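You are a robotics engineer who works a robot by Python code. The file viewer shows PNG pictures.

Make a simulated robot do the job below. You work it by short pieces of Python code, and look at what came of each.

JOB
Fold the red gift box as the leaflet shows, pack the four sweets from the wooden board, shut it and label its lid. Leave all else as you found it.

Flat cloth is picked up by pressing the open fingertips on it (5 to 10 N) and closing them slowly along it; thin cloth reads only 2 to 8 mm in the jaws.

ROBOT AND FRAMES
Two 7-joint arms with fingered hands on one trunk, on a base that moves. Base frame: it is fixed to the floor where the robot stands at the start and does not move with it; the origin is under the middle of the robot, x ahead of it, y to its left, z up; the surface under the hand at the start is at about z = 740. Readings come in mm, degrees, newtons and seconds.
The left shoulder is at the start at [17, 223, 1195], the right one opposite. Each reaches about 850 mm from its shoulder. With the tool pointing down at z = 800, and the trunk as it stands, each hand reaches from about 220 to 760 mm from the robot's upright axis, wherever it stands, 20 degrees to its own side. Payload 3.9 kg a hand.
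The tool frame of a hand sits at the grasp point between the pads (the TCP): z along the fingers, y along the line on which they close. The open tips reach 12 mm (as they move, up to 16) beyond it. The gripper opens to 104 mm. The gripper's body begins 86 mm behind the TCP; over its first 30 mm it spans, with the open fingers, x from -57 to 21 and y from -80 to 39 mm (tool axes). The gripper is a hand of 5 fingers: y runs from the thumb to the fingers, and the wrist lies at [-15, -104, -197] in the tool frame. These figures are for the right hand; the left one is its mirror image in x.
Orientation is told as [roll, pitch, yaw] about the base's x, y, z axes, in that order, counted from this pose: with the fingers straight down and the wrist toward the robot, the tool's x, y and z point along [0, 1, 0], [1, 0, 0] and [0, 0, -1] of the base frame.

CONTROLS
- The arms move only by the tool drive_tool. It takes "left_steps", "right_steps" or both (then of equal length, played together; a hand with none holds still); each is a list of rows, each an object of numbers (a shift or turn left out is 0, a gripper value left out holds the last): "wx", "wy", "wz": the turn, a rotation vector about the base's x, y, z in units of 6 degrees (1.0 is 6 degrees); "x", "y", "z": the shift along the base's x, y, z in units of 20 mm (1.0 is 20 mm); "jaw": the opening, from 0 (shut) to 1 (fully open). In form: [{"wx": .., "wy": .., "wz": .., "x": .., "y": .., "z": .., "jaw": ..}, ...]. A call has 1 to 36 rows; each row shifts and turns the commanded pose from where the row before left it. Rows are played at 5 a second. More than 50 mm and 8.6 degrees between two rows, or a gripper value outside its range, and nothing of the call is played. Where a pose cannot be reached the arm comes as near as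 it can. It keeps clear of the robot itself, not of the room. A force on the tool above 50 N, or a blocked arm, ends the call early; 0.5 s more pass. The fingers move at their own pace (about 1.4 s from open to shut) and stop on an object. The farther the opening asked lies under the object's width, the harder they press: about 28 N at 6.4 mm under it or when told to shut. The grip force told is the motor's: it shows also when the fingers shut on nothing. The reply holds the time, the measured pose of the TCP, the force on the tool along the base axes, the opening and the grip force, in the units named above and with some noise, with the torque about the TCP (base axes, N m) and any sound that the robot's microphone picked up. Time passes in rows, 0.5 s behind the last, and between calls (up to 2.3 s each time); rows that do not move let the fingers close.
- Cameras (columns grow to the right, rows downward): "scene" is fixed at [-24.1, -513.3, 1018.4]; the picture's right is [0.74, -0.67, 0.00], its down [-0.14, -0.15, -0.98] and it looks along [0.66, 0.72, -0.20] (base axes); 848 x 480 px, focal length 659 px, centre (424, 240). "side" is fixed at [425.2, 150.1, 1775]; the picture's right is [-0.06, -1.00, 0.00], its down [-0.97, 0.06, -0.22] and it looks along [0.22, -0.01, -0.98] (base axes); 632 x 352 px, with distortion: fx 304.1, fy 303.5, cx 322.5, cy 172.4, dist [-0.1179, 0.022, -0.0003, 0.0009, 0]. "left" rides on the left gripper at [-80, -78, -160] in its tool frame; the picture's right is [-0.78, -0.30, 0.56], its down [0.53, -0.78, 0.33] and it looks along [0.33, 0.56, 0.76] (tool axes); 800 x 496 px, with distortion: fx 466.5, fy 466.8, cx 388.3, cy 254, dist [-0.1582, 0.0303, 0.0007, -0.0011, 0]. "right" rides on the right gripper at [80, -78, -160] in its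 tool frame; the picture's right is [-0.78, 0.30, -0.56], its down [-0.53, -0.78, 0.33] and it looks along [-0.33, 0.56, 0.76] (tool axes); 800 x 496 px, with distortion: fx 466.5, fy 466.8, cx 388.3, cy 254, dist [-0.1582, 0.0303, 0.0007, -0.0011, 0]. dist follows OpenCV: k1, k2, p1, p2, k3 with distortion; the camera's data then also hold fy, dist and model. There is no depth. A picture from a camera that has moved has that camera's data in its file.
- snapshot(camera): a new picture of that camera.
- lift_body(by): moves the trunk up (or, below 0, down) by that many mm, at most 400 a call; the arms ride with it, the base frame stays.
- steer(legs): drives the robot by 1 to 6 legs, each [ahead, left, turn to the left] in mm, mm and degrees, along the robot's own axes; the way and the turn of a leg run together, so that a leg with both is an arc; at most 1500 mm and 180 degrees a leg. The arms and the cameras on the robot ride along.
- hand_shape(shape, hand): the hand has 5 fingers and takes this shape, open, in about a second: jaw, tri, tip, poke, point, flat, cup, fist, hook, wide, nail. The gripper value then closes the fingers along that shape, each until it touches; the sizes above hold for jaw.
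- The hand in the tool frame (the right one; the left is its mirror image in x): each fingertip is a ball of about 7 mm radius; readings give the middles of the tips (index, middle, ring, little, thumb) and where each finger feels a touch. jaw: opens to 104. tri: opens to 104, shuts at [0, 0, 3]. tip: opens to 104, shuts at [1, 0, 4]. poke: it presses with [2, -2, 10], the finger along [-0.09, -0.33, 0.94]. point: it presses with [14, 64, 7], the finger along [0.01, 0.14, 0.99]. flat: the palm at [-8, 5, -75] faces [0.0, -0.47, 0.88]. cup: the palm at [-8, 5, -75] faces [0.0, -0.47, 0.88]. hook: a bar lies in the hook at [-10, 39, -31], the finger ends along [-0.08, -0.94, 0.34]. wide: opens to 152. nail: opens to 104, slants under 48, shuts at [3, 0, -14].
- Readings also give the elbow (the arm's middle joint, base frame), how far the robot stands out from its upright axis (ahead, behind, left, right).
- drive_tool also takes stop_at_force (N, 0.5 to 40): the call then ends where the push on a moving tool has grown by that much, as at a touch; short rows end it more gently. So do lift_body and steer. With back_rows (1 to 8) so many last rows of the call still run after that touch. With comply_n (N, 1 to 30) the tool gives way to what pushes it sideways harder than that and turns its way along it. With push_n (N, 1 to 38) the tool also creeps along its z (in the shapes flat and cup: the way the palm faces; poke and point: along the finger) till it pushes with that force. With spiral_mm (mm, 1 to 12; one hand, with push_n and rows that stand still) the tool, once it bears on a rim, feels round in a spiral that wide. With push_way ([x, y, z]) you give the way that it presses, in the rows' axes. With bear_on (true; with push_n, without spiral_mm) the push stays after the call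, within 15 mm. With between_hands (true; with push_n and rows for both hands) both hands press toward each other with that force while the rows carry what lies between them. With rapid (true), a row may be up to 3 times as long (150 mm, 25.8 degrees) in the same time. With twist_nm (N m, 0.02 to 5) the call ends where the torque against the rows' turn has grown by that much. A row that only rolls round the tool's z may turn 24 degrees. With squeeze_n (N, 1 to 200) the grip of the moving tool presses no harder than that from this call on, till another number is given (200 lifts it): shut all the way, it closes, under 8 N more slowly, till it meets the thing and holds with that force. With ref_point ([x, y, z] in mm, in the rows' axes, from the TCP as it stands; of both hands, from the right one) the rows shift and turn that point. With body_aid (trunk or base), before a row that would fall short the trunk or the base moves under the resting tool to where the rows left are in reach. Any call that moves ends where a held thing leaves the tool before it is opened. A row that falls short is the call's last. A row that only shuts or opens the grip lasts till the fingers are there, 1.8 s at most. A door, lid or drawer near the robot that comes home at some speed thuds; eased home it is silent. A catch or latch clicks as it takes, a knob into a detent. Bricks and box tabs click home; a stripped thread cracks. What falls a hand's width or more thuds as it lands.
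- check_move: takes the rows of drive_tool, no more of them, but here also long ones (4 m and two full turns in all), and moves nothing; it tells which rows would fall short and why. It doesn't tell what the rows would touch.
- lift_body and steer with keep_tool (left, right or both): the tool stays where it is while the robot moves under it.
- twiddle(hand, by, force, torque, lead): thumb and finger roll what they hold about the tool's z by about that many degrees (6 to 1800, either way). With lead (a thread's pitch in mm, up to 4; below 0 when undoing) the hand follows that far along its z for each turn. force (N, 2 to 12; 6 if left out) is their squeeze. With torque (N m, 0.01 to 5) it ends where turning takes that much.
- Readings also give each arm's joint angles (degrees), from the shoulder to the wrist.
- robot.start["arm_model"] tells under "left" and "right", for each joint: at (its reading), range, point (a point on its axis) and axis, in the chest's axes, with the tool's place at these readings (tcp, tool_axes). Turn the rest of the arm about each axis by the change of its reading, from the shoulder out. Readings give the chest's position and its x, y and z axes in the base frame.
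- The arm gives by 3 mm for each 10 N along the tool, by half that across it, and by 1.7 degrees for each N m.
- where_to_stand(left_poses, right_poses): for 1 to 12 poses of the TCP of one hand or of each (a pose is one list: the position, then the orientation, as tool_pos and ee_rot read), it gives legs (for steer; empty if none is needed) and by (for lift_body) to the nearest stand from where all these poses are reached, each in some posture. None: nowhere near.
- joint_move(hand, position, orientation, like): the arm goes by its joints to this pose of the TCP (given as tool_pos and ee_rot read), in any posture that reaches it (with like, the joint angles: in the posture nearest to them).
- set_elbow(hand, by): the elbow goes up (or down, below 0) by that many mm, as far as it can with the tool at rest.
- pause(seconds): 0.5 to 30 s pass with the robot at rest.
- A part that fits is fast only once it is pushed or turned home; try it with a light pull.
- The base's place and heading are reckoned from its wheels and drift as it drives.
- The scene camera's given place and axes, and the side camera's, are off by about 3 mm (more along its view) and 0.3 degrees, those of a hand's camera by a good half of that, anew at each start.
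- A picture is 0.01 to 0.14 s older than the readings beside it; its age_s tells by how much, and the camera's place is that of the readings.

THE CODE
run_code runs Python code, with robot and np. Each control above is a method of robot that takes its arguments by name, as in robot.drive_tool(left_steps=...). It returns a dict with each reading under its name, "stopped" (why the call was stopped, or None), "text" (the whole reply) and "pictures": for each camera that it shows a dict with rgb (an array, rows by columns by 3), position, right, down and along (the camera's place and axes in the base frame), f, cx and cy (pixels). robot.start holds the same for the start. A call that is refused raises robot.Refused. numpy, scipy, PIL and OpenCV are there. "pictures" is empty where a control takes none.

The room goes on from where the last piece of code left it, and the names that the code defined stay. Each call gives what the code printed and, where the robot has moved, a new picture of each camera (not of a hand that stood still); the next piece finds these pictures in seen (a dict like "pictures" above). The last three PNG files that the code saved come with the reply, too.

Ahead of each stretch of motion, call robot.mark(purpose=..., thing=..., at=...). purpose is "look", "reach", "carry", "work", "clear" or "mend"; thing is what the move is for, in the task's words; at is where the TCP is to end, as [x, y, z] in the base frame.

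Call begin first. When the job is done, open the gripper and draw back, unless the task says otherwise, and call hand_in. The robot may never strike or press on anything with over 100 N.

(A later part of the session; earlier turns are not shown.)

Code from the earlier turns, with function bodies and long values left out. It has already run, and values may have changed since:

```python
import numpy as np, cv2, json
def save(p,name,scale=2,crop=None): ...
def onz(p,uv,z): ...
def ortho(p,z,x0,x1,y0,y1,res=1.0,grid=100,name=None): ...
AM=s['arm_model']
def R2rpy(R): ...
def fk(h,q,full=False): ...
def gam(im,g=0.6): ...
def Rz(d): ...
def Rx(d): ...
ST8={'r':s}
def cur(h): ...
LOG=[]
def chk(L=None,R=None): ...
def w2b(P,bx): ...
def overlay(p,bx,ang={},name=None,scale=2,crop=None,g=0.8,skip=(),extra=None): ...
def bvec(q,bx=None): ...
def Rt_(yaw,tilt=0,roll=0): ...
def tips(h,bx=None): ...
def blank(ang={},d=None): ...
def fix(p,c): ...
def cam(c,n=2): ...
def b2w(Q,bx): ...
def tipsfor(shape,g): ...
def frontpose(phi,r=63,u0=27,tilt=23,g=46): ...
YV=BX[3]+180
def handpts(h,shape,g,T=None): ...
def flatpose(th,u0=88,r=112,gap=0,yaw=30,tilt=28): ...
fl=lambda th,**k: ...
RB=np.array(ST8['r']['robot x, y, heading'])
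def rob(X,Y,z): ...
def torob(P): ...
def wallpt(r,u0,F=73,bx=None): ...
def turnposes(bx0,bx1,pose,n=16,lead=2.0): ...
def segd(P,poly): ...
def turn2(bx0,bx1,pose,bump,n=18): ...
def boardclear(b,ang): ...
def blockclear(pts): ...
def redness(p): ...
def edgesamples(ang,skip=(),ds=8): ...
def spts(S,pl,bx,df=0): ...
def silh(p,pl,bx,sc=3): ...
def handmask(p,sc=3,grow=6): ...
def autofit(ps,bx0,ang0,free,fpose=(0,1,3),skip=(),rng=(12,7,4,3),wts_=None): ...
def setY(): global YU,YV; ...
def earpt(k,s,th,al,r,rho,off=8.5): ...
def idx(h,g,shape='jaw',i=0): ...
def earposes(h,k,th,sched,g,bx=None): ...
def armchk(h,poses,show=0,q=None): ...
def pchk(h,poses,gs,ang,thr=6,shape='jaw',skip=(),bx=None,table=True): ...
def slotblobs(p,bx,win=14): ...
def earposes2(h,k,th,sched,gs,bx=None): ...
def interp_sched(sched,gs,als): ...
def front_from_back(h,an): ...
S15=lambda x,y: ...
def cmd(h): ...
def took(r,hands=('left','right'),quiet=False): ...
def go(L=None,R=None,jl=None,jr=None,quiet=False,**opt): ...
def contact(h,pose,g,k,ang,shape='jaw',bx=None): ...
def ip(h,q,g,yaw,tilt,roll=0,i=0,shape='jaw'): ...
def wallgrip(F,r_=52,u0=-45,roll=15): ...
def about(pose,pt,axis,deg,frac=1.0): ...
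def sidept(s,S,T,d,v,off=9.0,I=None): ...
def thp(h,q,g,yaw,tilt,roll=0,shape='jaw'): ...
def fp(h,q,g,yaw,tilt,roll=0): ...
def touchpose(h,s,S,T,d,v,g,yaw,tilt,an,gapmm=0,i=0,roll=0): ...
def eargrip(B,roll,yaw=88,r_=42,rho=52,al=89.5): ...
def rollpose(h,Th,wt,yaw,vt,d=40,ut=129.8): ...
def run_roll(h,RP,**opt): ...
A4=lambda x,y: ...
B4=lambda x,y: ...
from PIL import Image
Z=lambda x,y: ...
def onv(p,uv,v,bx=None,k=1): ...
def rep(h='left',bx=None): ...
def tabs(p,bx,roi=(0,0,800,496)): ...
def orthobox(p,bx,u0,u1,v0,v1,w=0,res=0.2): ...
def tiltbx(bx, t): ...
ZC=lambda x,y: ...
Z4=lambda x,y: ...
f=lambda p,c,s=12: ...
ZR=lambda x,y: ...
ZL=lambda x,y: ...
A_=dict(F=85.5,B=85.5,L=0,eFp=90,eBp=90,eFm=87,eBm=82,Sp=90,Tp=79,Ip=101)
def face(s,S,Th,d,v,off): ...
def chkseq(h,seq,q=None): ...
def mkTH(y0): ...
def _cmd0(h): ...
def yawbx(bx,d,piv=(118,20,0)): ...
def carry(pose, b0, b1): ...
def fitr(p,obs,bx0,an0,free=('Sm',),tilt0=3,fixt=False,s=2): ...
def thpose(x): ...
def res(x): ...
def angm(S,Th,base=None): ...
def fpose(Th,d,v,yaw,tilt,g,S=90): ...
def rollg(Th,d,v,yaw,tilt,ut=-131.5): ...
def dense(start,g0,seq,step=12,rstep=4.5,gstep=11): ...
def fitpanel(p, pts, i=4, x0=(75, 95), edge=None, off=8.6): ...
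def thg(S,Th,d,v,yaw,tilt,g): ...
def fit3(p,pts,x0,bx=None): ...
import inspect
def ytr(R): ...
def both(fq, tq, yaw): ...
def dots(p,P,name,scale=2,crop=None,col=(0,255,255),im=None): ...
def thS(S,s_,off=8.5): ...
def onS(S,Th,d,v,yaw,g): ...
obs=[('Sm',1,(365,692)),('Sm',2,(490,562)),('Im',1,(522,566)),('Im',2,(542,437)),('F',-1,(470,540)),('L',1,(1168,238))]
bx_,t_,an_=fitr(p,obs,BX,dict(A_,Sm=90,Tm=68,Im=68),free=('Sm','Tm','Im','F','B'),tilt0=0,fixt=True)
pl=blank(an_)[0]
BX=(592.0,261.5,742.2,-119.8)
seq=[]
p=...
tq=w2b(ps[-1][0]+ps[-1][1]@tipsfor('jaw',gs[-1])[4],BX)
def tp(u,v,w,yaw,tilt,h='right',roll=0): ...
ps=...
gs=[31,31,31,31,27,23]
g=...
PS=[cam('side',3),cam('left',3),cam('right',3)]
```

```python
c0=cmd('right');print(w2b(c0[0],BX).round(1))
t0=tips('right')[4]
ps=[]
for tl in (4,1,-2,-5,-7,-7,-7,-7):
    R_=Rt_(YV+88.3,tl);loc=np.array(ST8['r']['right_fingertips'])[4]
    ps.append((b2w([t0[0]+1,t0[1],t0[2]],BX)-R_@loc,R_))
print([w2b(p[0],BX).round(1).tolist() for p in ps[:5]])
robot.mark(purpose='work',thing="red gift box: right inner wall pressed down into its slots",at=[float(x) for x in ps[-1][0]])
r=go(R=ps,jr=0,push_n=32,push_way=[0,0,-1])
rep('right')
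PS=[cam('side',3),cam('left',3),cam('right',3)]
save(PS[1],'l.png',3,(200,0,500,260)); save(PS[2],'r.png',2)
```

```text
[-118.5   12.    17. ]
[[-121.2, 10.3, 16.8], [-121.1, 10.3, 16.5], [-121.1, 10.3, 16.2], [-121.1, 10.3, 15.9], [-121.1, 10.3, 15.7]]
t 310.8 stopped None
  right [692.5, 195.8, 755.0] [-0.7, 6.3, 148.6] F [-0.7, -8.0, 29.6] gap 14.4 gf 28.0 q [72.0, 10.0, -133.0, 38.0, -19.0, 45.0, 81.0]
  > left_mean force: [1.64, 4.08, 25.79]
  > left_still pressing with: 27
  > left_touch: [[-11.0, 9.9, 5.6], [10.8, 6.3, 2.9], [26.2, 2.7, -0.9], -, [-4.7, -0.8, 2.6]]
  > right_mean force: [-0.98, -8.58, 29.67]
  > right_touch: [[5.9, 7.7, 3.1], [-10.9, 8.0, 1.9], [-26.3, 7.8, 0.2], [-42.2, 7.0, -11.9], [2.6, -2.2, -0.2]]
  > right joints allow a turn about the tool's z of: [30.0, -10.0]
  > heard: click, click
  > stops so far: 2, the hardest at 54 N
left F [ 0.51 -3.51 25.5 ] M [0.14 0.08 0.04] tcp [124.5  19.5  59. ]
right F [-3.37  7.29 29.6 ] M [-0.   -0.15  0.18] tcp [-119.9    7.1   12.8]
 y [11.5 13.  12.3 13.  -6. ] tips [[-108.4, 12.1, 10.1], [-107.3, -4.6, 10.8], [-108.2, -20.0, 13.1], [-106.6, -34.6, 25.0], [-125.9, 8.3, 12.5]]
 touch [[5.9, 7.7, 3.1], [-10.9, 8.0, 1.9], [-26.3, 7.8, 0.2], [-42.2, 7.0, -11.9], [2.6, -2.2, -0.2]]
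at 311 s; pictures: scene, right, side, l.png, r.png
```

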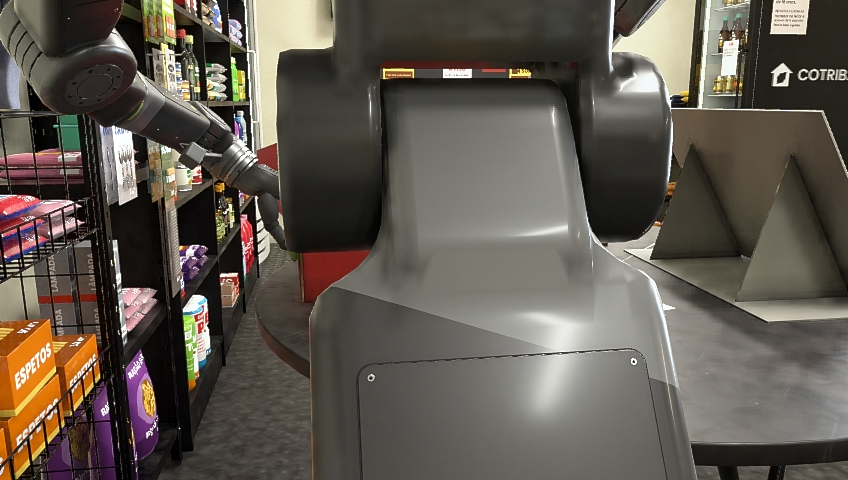

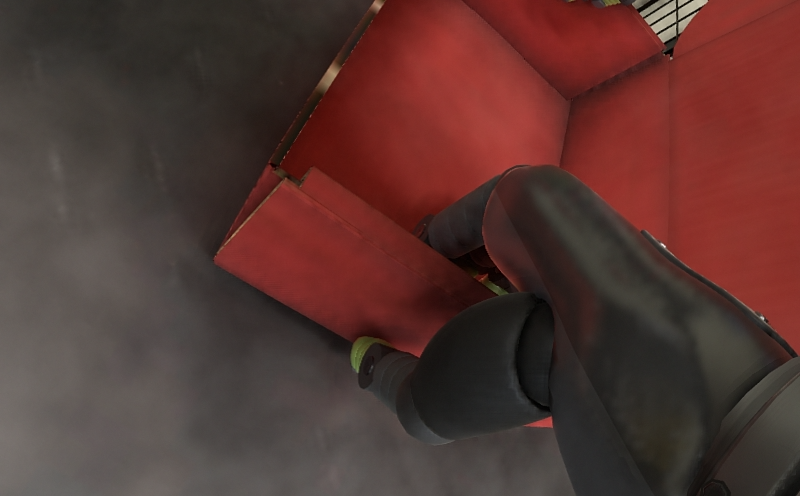

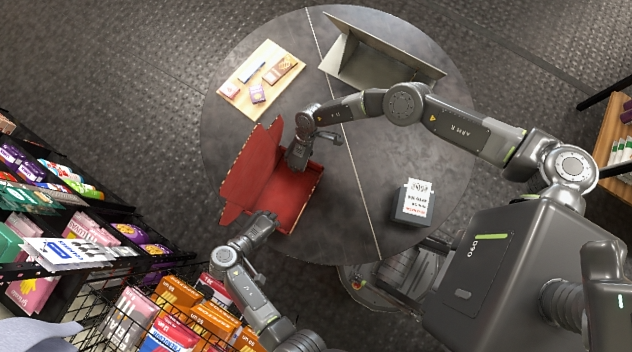

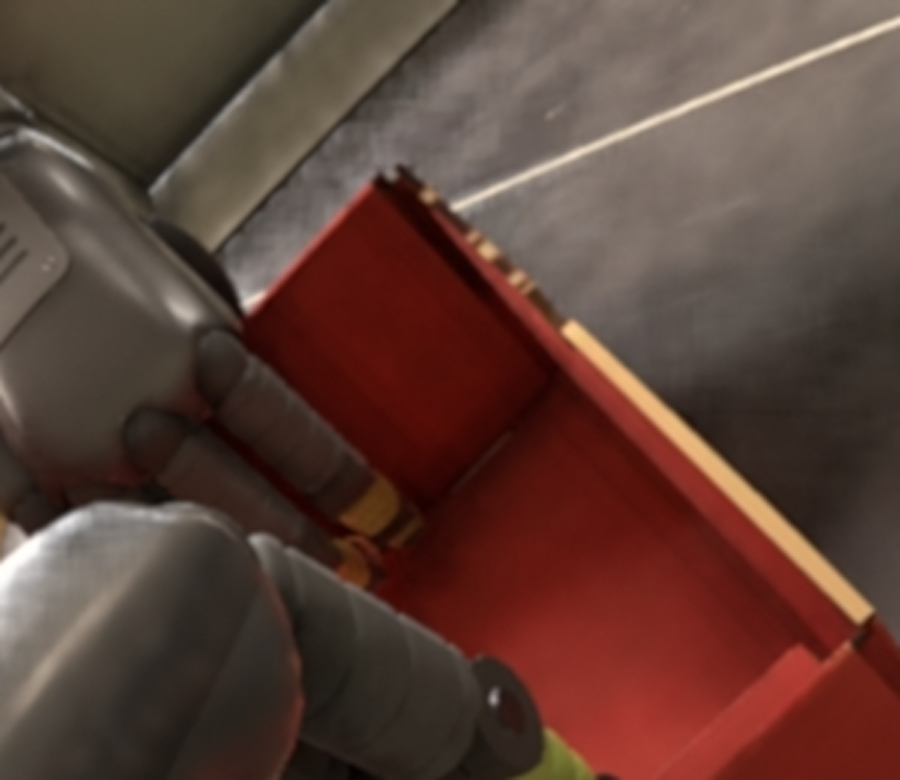

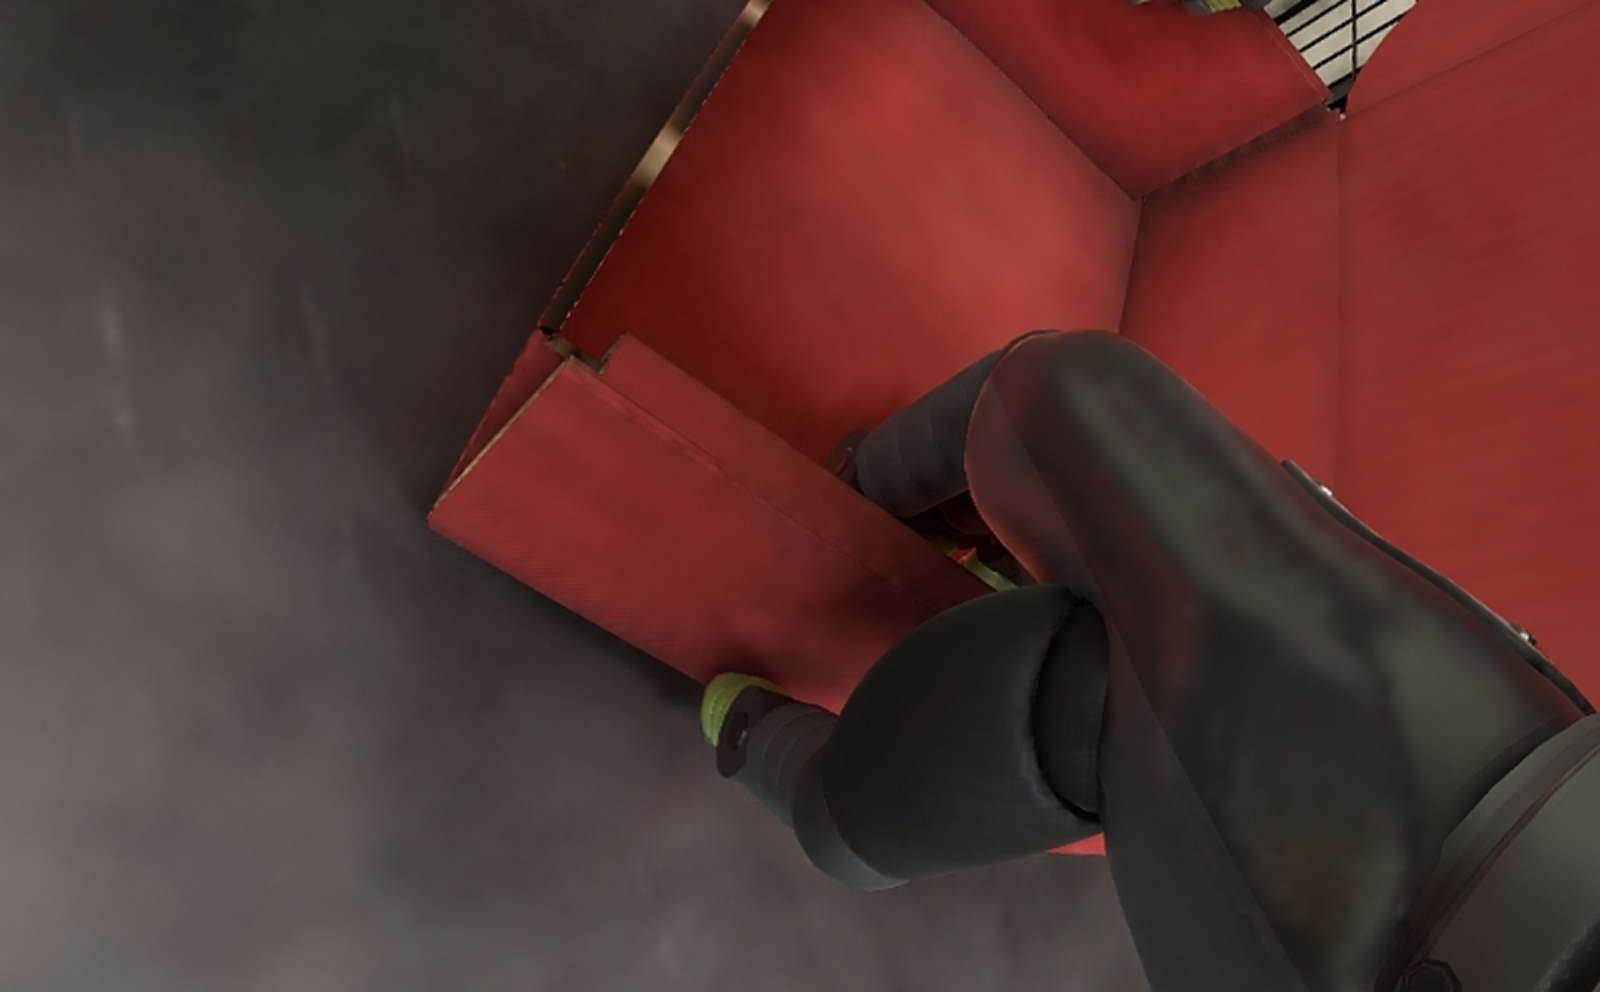

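```python
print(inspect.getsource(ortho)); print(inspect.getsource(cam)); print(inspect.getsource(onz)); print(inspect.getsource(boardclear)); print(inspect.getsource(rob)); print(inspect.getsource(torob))
sd=cam('side',12)
save(sd,'s.png',9,(205,28,315,128))
import os; print(os.getcwd(), sorted(os.listdir('.'))[:60])
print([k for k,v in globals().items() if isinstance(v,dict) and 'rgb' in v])
```

```text
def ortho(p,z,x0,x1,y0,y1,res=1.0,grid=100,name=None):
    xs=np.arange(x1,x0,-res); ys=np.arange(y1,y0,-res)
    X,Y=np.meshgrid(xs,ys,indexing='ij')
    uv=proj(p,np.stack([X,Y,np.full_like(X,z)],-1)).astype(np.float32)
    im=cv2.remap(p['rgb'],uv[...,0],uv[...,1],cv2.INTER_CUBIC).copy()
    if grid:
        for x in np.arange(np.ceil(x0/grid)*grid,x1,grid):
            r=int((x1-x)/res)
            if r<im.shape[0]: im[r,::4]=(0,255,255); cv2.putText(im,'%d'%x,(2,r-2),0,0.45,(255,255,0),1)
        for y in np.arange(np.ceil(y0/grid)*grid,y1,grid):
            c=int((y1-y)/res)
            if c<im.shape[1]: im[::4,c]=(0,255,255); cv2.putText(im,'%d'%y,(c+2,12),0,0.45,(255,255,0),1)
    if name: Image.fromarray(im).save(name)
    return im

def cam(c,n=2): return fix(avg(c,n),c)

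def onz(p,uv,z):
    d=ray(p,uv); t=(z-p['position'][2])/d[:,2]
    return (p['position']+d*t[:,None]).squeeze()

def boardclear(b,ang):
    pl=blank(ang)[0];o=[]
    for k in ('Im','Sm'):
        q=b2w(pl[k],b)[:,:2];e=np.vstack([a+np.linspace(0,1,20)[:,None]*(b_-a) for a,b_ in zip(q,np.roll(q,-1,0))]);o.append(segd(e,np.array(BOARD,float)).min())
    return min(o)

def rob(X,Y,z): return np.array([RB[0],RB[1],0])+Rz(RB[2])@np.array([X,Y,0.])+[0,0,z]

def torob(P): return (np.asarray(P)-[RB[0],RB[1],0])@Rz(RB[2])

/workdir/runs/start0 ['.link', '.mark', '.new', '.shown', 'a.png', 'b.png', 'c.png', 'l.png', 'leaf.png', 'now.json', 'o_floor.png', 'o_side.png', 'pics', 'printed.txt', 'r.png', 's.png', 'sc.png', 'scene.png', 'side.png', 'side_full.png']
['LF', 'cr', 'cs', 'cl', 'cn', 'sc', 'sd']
at 311 s; pictures: s.png
```

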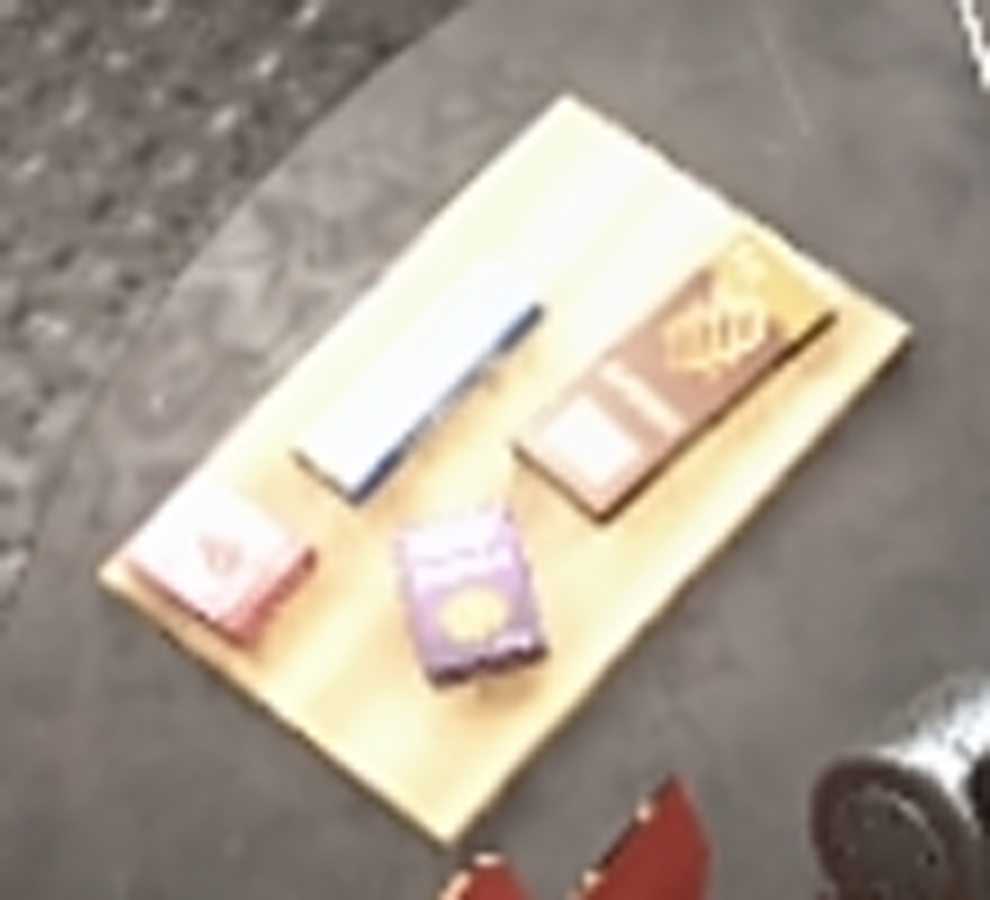

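```python
def px9(q): return (np.array(q,float)+.5)/9-.5+[205,28]
SW0={'pink':([(122,552),(205,478),(305,545),(228,622)],780),'purple':([(392,525),(508,498),(545,640),(432,668)],775),'blue':([(295,450),(488,255),(535,302),(350,488)],770),'choc':([(515,440),(745,232),(830,310),(598,508)],762)}
for k,(q,z) in SW0.items():
    P=onz(sd,px9(q),z);e=np.roll(P,-1,0)-P
    print(k,P.mean(0).round(),'len',np.linalg.norm(e,axis=1).round(),'ang',np.degrees(np.arctan2(e[:,1],e[:,0])).round())
print(onz(sd,px9([(98,575),(567,92),(912,328),(450,842)]),750).round())
print(sorted(os.listdir('pics'))[-10:], len(os.listdir('pics')))
print(RB)
```

```text
pink [978. 458. 780.] len [46. 54. 45. 57.] ang [ -47. -129.  136.   52.]
purple [958. 354. 775.] len [49. 67. 47. 68.] ang [ -80. -167.  101.   14.]
blue [1059.  377.  770.] len [119.  32. 113.  31.] ang [ -43. -141.  137.   50.]
choc [1057.  271.  762.] len [136.  54. 132.  49.] ang [ -46. -139.  131.   45.]
[[ 987.  517.  750.]
 [1209.  317.  750.]
 [1078.  171.  750.]
 [ 855.  367.  750.]]
['994_side.json', '994_side.png', '996_side.json', '996_side.png', '997_side.json', '997_side.png', '998_side.json', '998_side.png', '999_left.json', '999_left.png'] 2560
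[ 315.4 -173.6   56.5]
at 311 s; pictures: none, as the robot has not moved
```

```python
def P6(p): return [float(x) for x in p[0]]+[float(x) for x in R2rpy(p[1])]
picks={'pink':(np.array([978,458,768.]),Rt_(48,0)),'purple':(np.array([958,354,765.]),Rt_(13.5,0)),'blue':(np.array([1059,377,762.]),Rt_(47,0)),'choc':(np.array([1057,271,762.]),Rt_(43,0))}
def wts(L=None,R=None):
    kw={}
    if L: kw['left_poses']=[P6(p) for p in L]
    if R: kw['right_poses']=[P6(p) for p in R]
    r=robot.where_to_stand(**kw)
    legs=r.get('legs');x=np.array(ST8['r']['robot x, y, heading'],float)
    if legs is None: print('none',r['text']);return r
    for a,l,t in legs:
        if abs(t)>1e-6:
            th=np.radians(t);d=np.array([[np.sin(th),-(1-np.cos(th))],[1-np.cos(th),np.sin(th)]])@[a,l]/th
        else: d=np.array([a,l])
        x[:2]+=Rz(x[2])[:2,:2]@d;x[2]+=t
    print(r['text'][:300].replace('\n',' | '),'->',x.round(1));return r
r=wts(R=list(picks.values()));print(r.keys())
r=wts(R=list(picks.values())+[tp(0,0,20,0,0)])
for k,p in picks.items(): print(k,end=' ');wts(R=[p])
r=wts(L=list(picks.values()))
```

```text
legs: [[825.0, 225.0, 0.0], [0.0, 0.0, -30.0]] | by: 0.0 -> [583.1 638.5  26.5]
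dict_keys(['stopped', 'text', 'legs', 'by', 'pictures'])
legs: [[825.0, 225.0, 0.0], [0.0, 0.0, -30.0]] | by: 0.0 -> [583.1 638.5  26.5]
pink legs: [[825.0, 225.0, 0.0], [0.0, 0.0, -30.0]] | by: 0.0 -> [583.1 638.5  26.5]
purple legs: [[150.0, 225.0, 0.0]] | by: -300.0 -> [210.6  75.7  56.5]
blue legs: [[825.0, 225.0, 0.0], [0.0, 0.0, -30.0]] | by: 0.0 -> [583.1 638.5  26.5]
choc legs: [[150.0, 225.0, 0.0]] | by: -300.0 -> [210.6  75.7  56.5]
legs: [[1125.0, -600.0, 0.0], [0.0, 0.0, 15.0]] | by: -300.0 -> [1436.7  433.4   71.5]
at 311 s; pictures: scene, side
```

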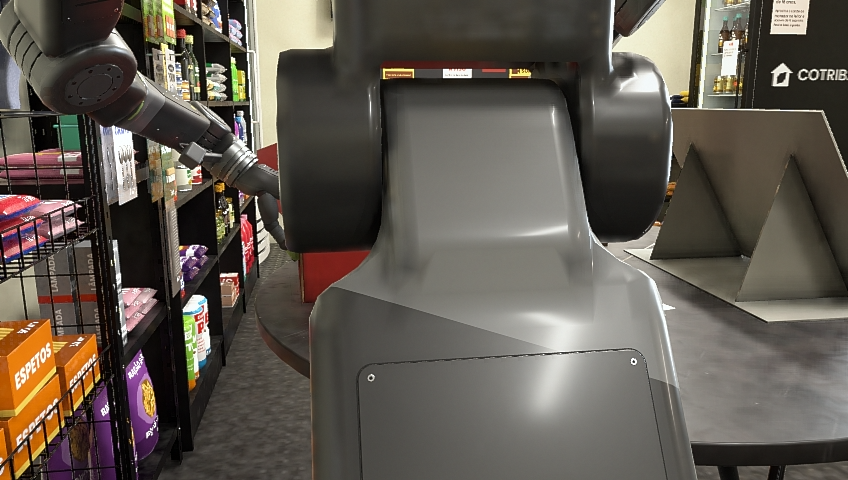

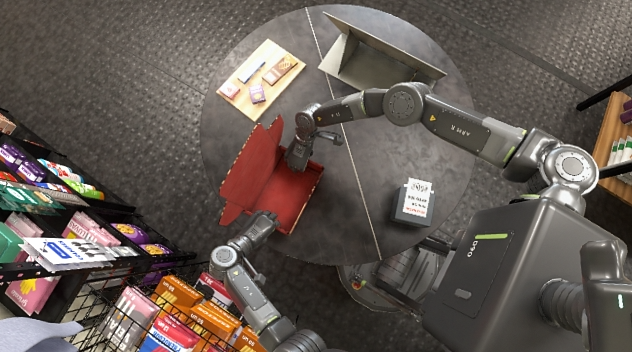

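```python
S0=robot.start['pictures'];print(S0.keys(), robot.start['text'][:1500])
im=np.vstack([cv2.resize(gam(S0['side']['rgb'],0.6),None,fx=2.2,fy=2.2,interpolation=cv2.INTER_CUBIC)[:,:1390],cv2.resize(gam(S0['scene']['rgb'],0.7),(1390,787),interpolation=cv2.INTER_CUBIC)])
Image.fromarray(im).save('a.png')
sdf=dict(sd);sdf['rgb']=gam(sd['rgb'],0.55)
ortho(sdf,250,-400,1500,-900,1300,res=1.8,name='b.png');
for i,r in enumerate(LOG):
    if i==0 or np.abs(np.array(r['robot x, y, heading'])-LOG[i-1]['robot x, y, heading']).max()>3 or abs(r['chest position'][2]-LOG[i-1]['chest position'][2])>10: print(i,r['time'],r['robot x, y, heading'],r['chest position'],r['stands out'])
```

```text
dict_keys(['scene', 'right', 'left', 'side']) time: 0.0
left_tool_pos: [371.4, 408.7, 897.9]
left_ee_rot: [-0.1, 0.0, -0.1]
left_wrist_force: [0.5, -0.3, -0.5]
left_moment: [0.02, -0.02, 0.0]
left_finger_gap: 103.5
left_finger_force: 0.0
left_shape: jaw
left_fingertips: [[-6.2, 58.0, 3.3], [10.8, 59.5, 4.5], [28.3, 59.4, 0.5], [43.4, 56.7, -19.4], [0.0, -58.8, 2.5]]
left_joint angles: [-15.2, 55.4, 19.3, 123.7, 49.9, -71.8, 18.4]
left_elbow: [-16.5, 499.0, 1017.4]
right_tool_pos: [502.6, 36.9, 909.5]
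right_ee_rot: [-0.1, 0.0, 0.0]
right_wrist_force: [0.1, 0.5, -0.5]
right_moment: [-0.02, 0.0, 0.03]
right_finger_gap: 103.7
right_finger_force: 0.2
right_shape: jaw
right_fingertips: [[5.8, 58.0, 3.2], [-10.6, 59.3, 4.2], [-27.6, 58.6, 0.4], [-43.0, 55.9, -19.2], [-0.2, -59.0, 2.0]]
right_joint angles: [61.9, 10.0, -69.8, 94.1, -154.6, 93.0, -110.6]
right_elbow: [303.0, -261.5, 1043.4]
trunk travel left (down, up): [-310.0, 81.0]
robot x, y, heading: [-2.7, -1.9, 0.3]
stands out: [578.0, 361.0, 574.0, 324.0]
chest position: [-23.3, 3.3, 1195.0]
chest axes: [[0.9997, 0.0, -0.0258], [0.0, 1.0, -0.0019], [0.0258, 0.0019, 0.9997]]
0 1.4 [-2.7, -1.9, 0.3] [-23.3, 0.8, 1195.5] [570.0, 362.0, 580.0, 406.0]
2 5.7 [315.3, -173.5, 56.5] [300.6, -192.8, 1196.0] [569.0, 361.0, 618.0, 404.0]
34 90.9 [315.4, -173.5, 56.5] [296.6, -199.4, 1266.5] [455.0, 311.0, 584.0, 482.0]
at 311 s; pictures: a.png, b.png
```

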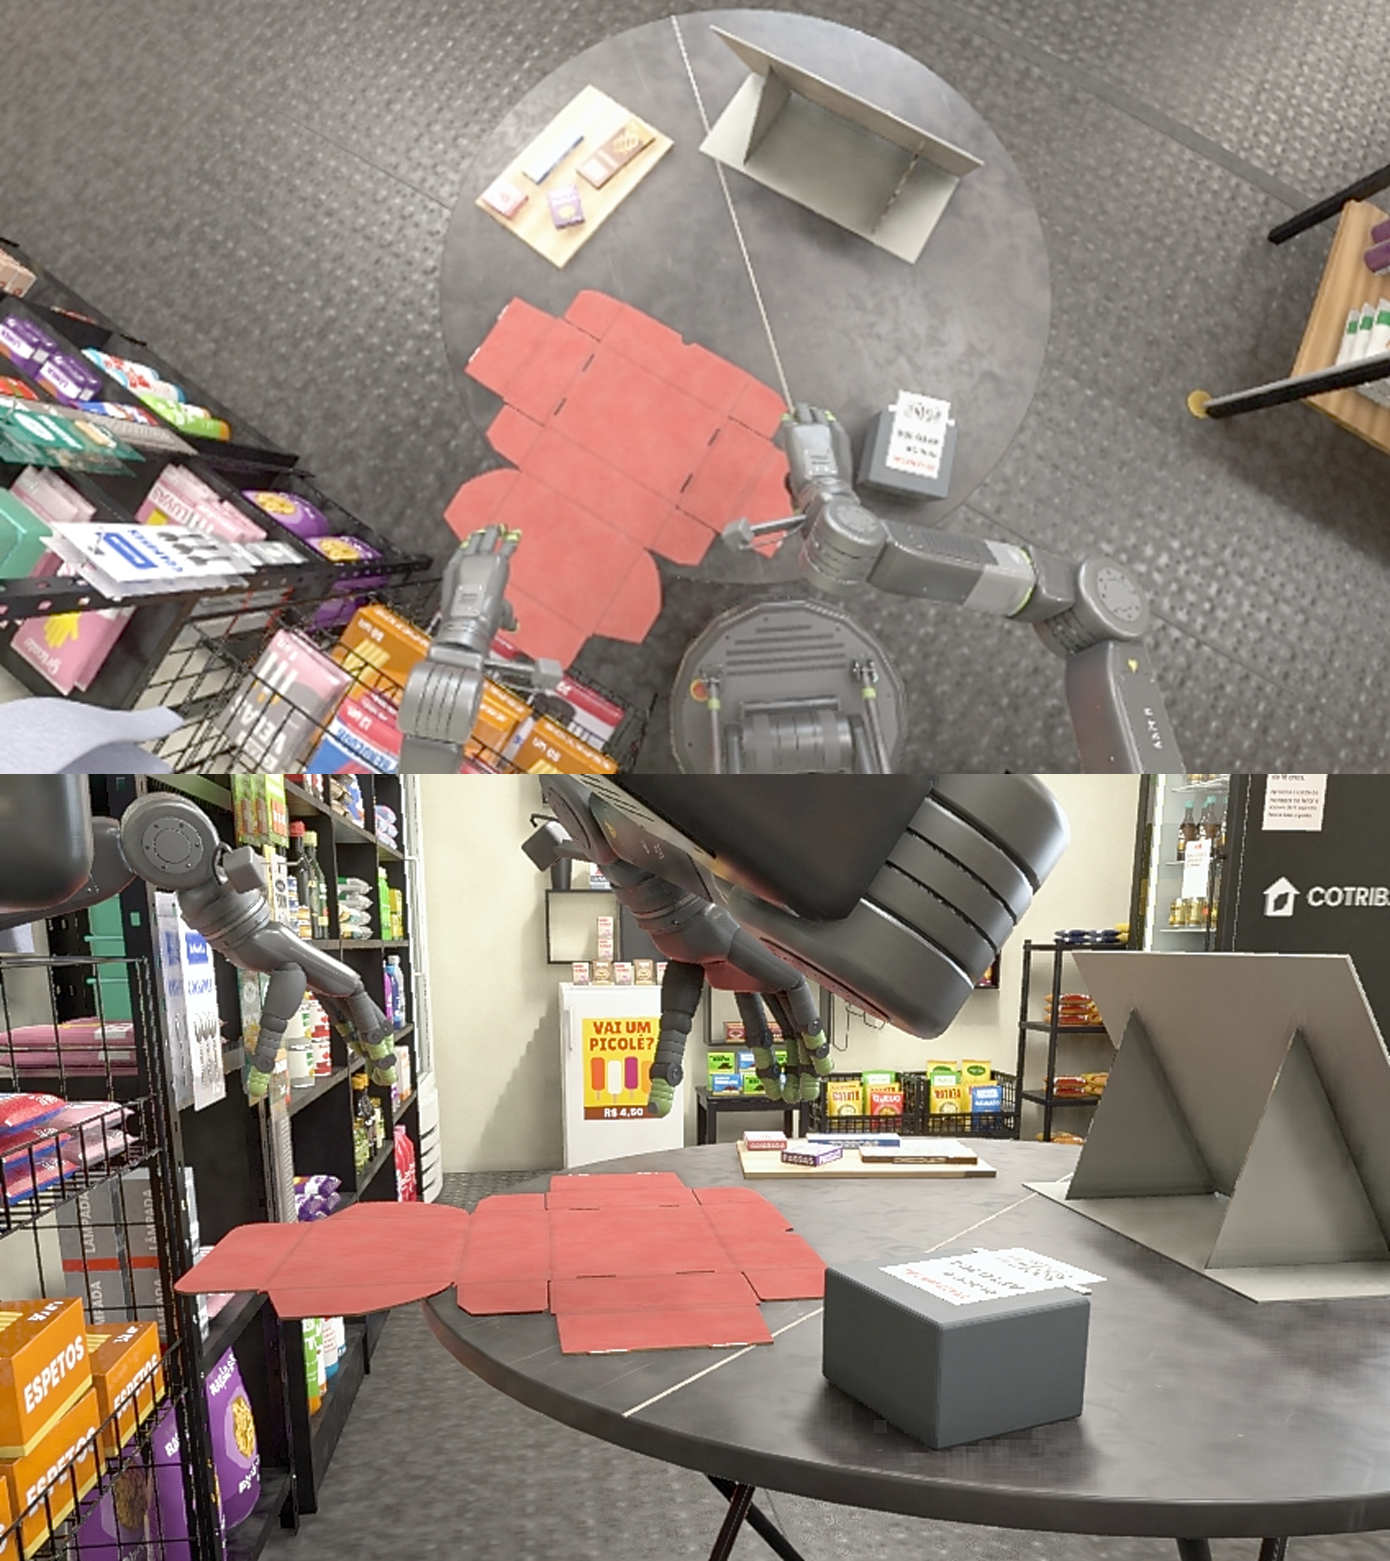

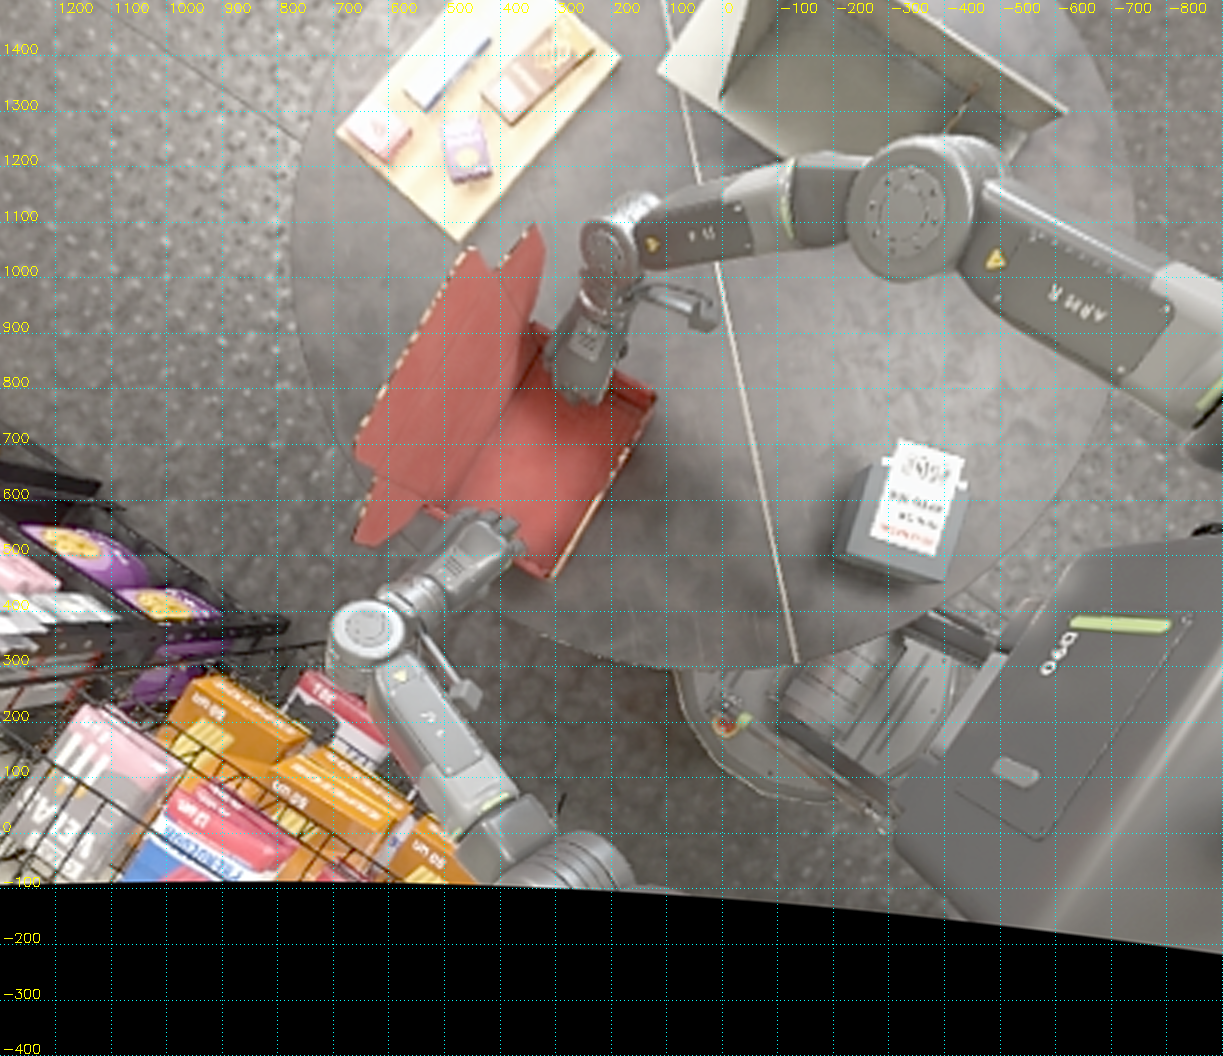

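```python
pl_=cam('left',4)
print('foot',onz(pl_,np.array([[1040,700],[965,680]])/1.5,15).round())
q=dict(pl_);q['rgb']=gam(pl_['rgb'],0.55);save(q,'l.png',3,(480,200,800,496))
s0=fix(S0['scene'],'scene');q=dict(s0);q['rgb']=gam(s0['rgb'],0.55);save(q,'a.png',3,(380,260,848,480))
save(s0,'b.png',8,(440,205,620,255))
for h in ('right',):
    p,r_,pts,axs=fk(h,np.array([0,0,0,2,0,0,0.]),True);print(pts.round(),p.round(),np.linalg.norm(pts[5]-pts[1]),np.linalg.norm(pts[6]-pts[1]))
print(np.array(AM['right']['point']).round())
```

```text
foot [[478. 251.  15.]
 [563. 263.  15.]]
[[  40. -156.    0.]
 [  40. -225.    0.]
 [  40. -225.  -98.]
 [  60. -225. -327.]
 [  43. -224. -425.]
 [  50. -224. -630.]
 [  52. -224. -685.]] [  23. -209. -852.] 630.6391093807052 685.7131525495091
[[  40. -156.    0.]
 [  40. -225.    0.]
 [ 125. -242.  -45.]
 [ 330. -264. -147.]
 [ 372. -175. -131.]
 [ 421.   17.  -77.]
 [ 456.   17. -120.]]
at 311 s; pictures: l.png, a.png, b.png
```

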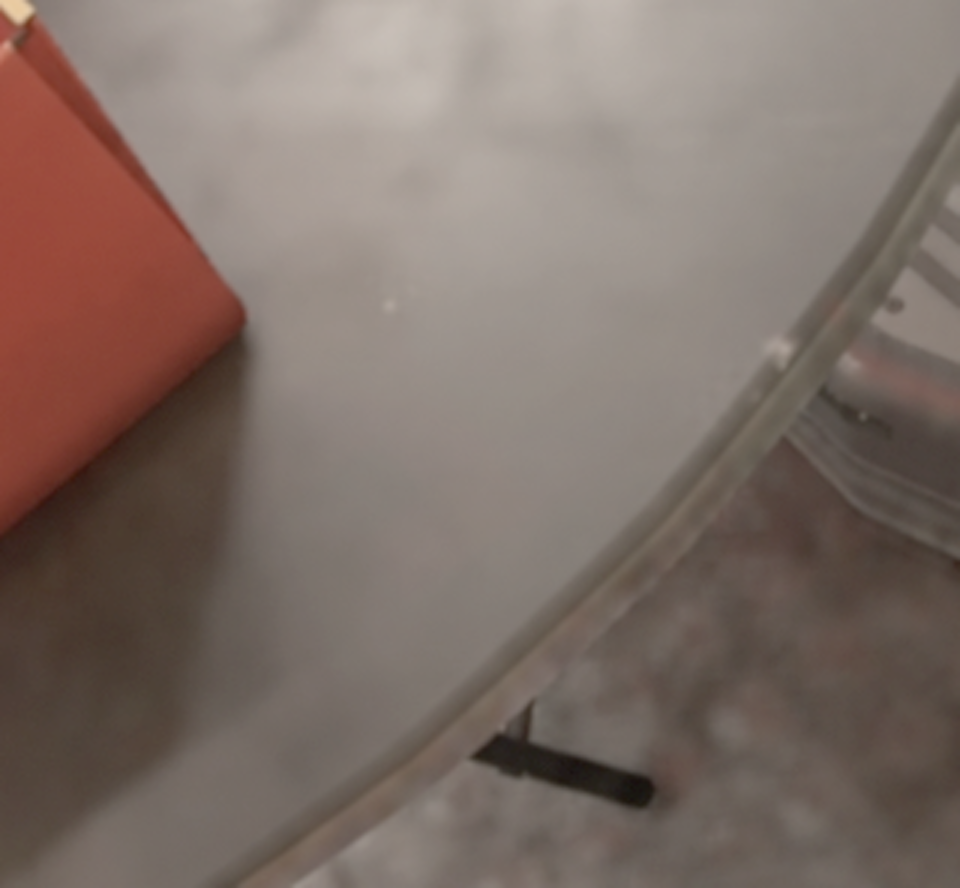

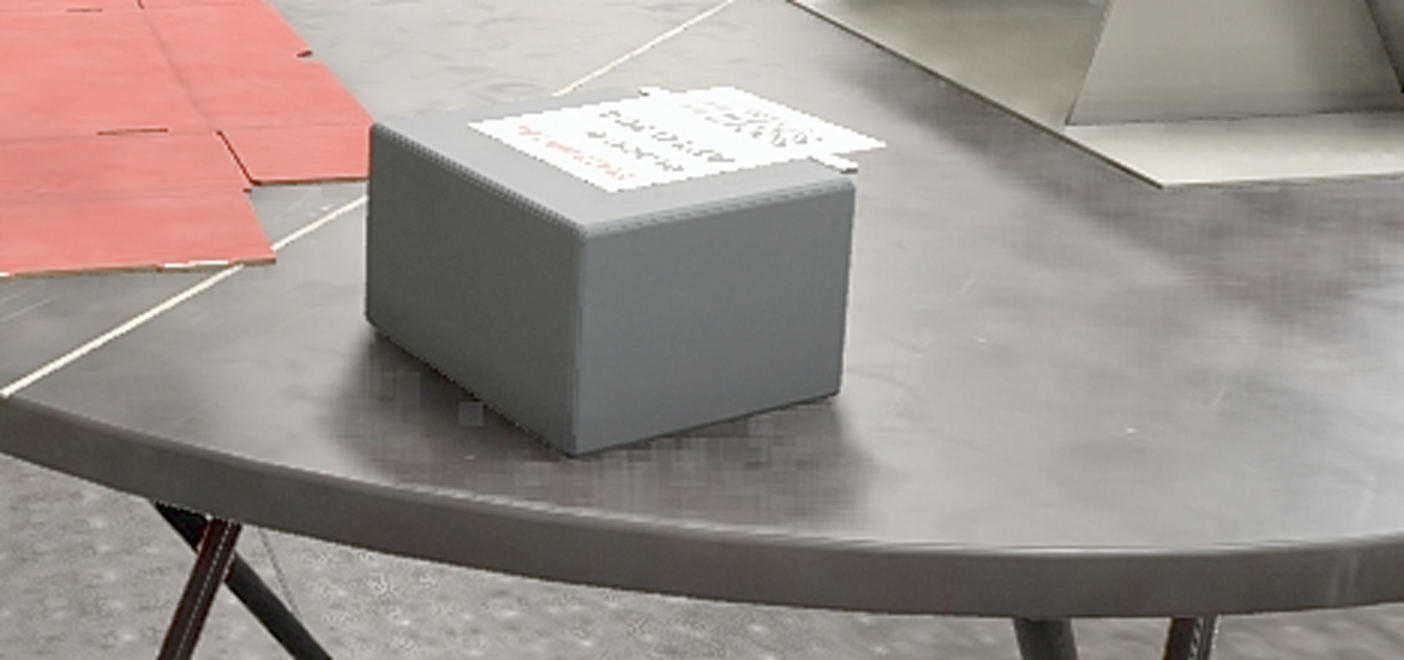

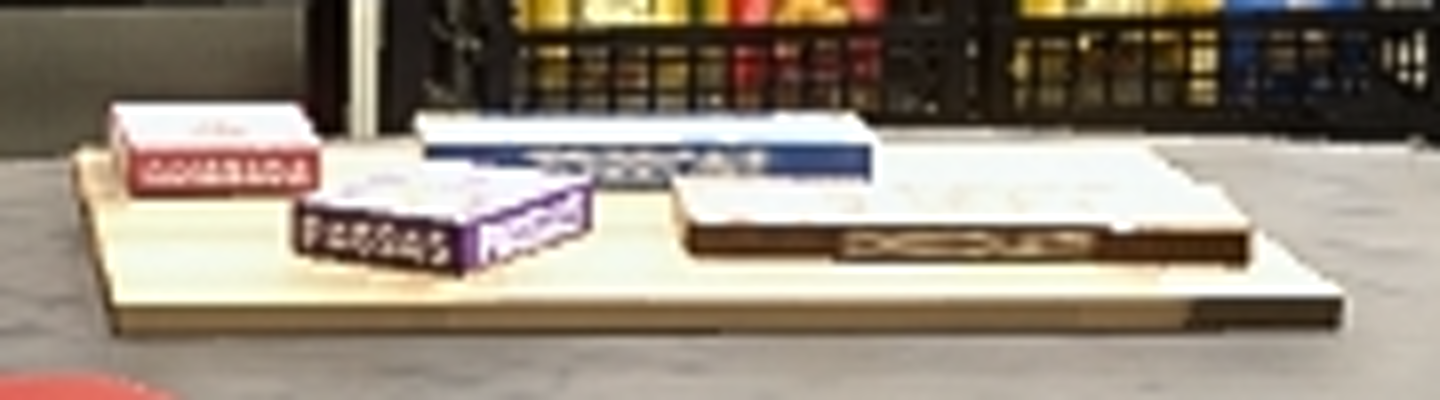

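```python
for k in ('pink','blue'):
    for tl in (5,10,15,25):
        P,R_=picks[k];print(k,tl,end=' ');wts(R=[(P,R_@Rx(-tl))])
for d in (20,40,60,90,120):
    P,R_=picks['blue'];print(d,end=' ');wts(R=[(P-d*np.array([.8,.6,0]),R_)])
for yw in (-43,10,30,80,137):
    print('yaw',yw,end=' ');wts(R=[(picks['blue'][0],Rt_(yw,0))])
```

```text
pink 5 legs: [[150.0, 225.0, 0.0]] | by: -300.0 -> [210.6  75.7  56.5]
pink 10 legs: [[150.0, 225.0, 0.0]] | by: -300.0 -> [210.6  75.7  56.5]
pink 15 legs: [[150.0, 225.0, 0.0]] | by: -300.0 -> [210.6  75.7  56.5]
pink 25 legs: [[150.0, 225.0, 0.0]] | by: -300.0 -> [210.6  75.7  56.5]
blue 5 legs: [[825.0, 225.0, 0.0], [0.0, 0.0, -30.0]] | by: 0.0 -> [583.1 638.5  26.5]
blue 10 legs: [[150.0, 225.0, 0.0]] | by: -300.0 -> [210.6  75.7  56.5]
blue 15 legs: [[150.0, 225.0, 0.0]] | by: -300.0 -> [210.6  75.7  56.5]
blue 25 legs: [[150.0, 225.0, 0.0]] | by: -300.0 -> [210.6  75.7  56.5]
20 legs: [[825.0, 225.0, 0.0], [0.0, 0.0, -30.0]] | by: 0.0 -> [583.1 638.5  26.5]
40 legs: [[150.0, 225.0, 0.0]] | by: -300.0 -> [210.6  75.7  56.5]
60 legs: [[150.0, 225.0, 0.0]] | by: -300.0 -> [210.6  75.7  56.5]
90 legs: [[150.0, 225.0, 0.0]] | by: -300.0 -> [210.6  75.7  56.5]
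120 legs: [[150.0, 225.0, 0.0]] | by: -300.0 -> [210.6  75.7  56.5]
yaw -43 legs: [[825.0, 225.0, 0.0], [0.0, 0.0, -30.0]] | by: 0.0 -> [583.1 638.5  26.5]
yaw 10 legs: [[825.0, 225.0, 0.0], [0.0, 0.0, -30.0]] | by: 0.0 -> [583.1 638.5  26.5]
yaw 30 legs: [[825.0, 225.0, 0.0], [0.0, 0.0, -30.0]] | by: 0.0 -> [583.1 638.5  26.5]
yaw 80 legs: [[825.0, 225.0, 0.0], [0.0, 0.0, -30.0]] | by: 0.0 -> [583.1 638.5  26.5]
yaw 137 legs: [[900.0, 225.0, 0.0]] | by: -300.0 -> [624.5 701.1  56.5]
at 311 s; pictures: scene, side
```

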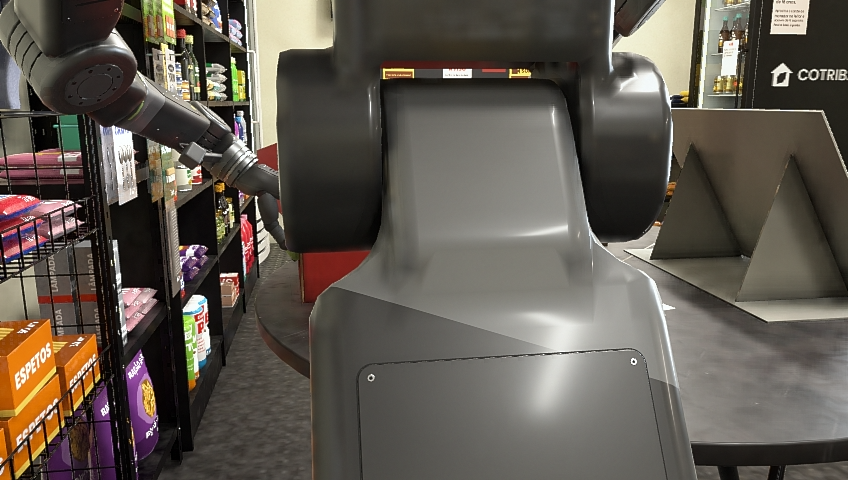

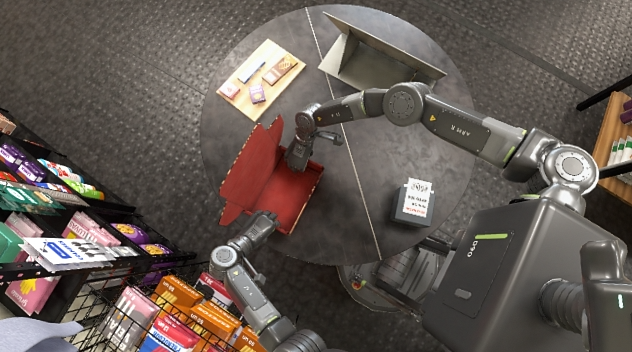

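```python
s1=fix(S0['side'],'side');q=dict(s1);q['rgb']=gam(s1['rgb'],0.5)
q2=dict(sd);q2['rgb']=gam(sd['rgb'],0.5)
crop=(150,230,430,352)
def circ(c,R,z,n=240): t=np.linspace(0,2*np.pi,n);return np.c_[c[0]+R*np.cos(t),c[1]+R*np.sin(t),np.full(n,z)]
im=dots(q,circ((-3,-2),270,200),None,5,crop);im=dots(q,circ((851,62),515,740,600),None,5,crop,(255,255,0),im)
im2=dots(q2,circ((315,-173),270,200),None,5,crop);im2=dots(q2,circ((240,60),270,200),None,5,crop,(0,255,0),im2);im2=dots(q2,circ((851,62),515,740,600),None,5,crop,(255,255,0),im2)
Image.fromarray(np.vstack([im,im2])).save('a.png')
sc2=cam('scene',4);q=dict(sc2);q['rgb']=gam(sc2['rgb'],0.6);save(q,'b.png',3,(0,90,420,480))
```

```text
at 311 s; pictures: a.png, b.png
```

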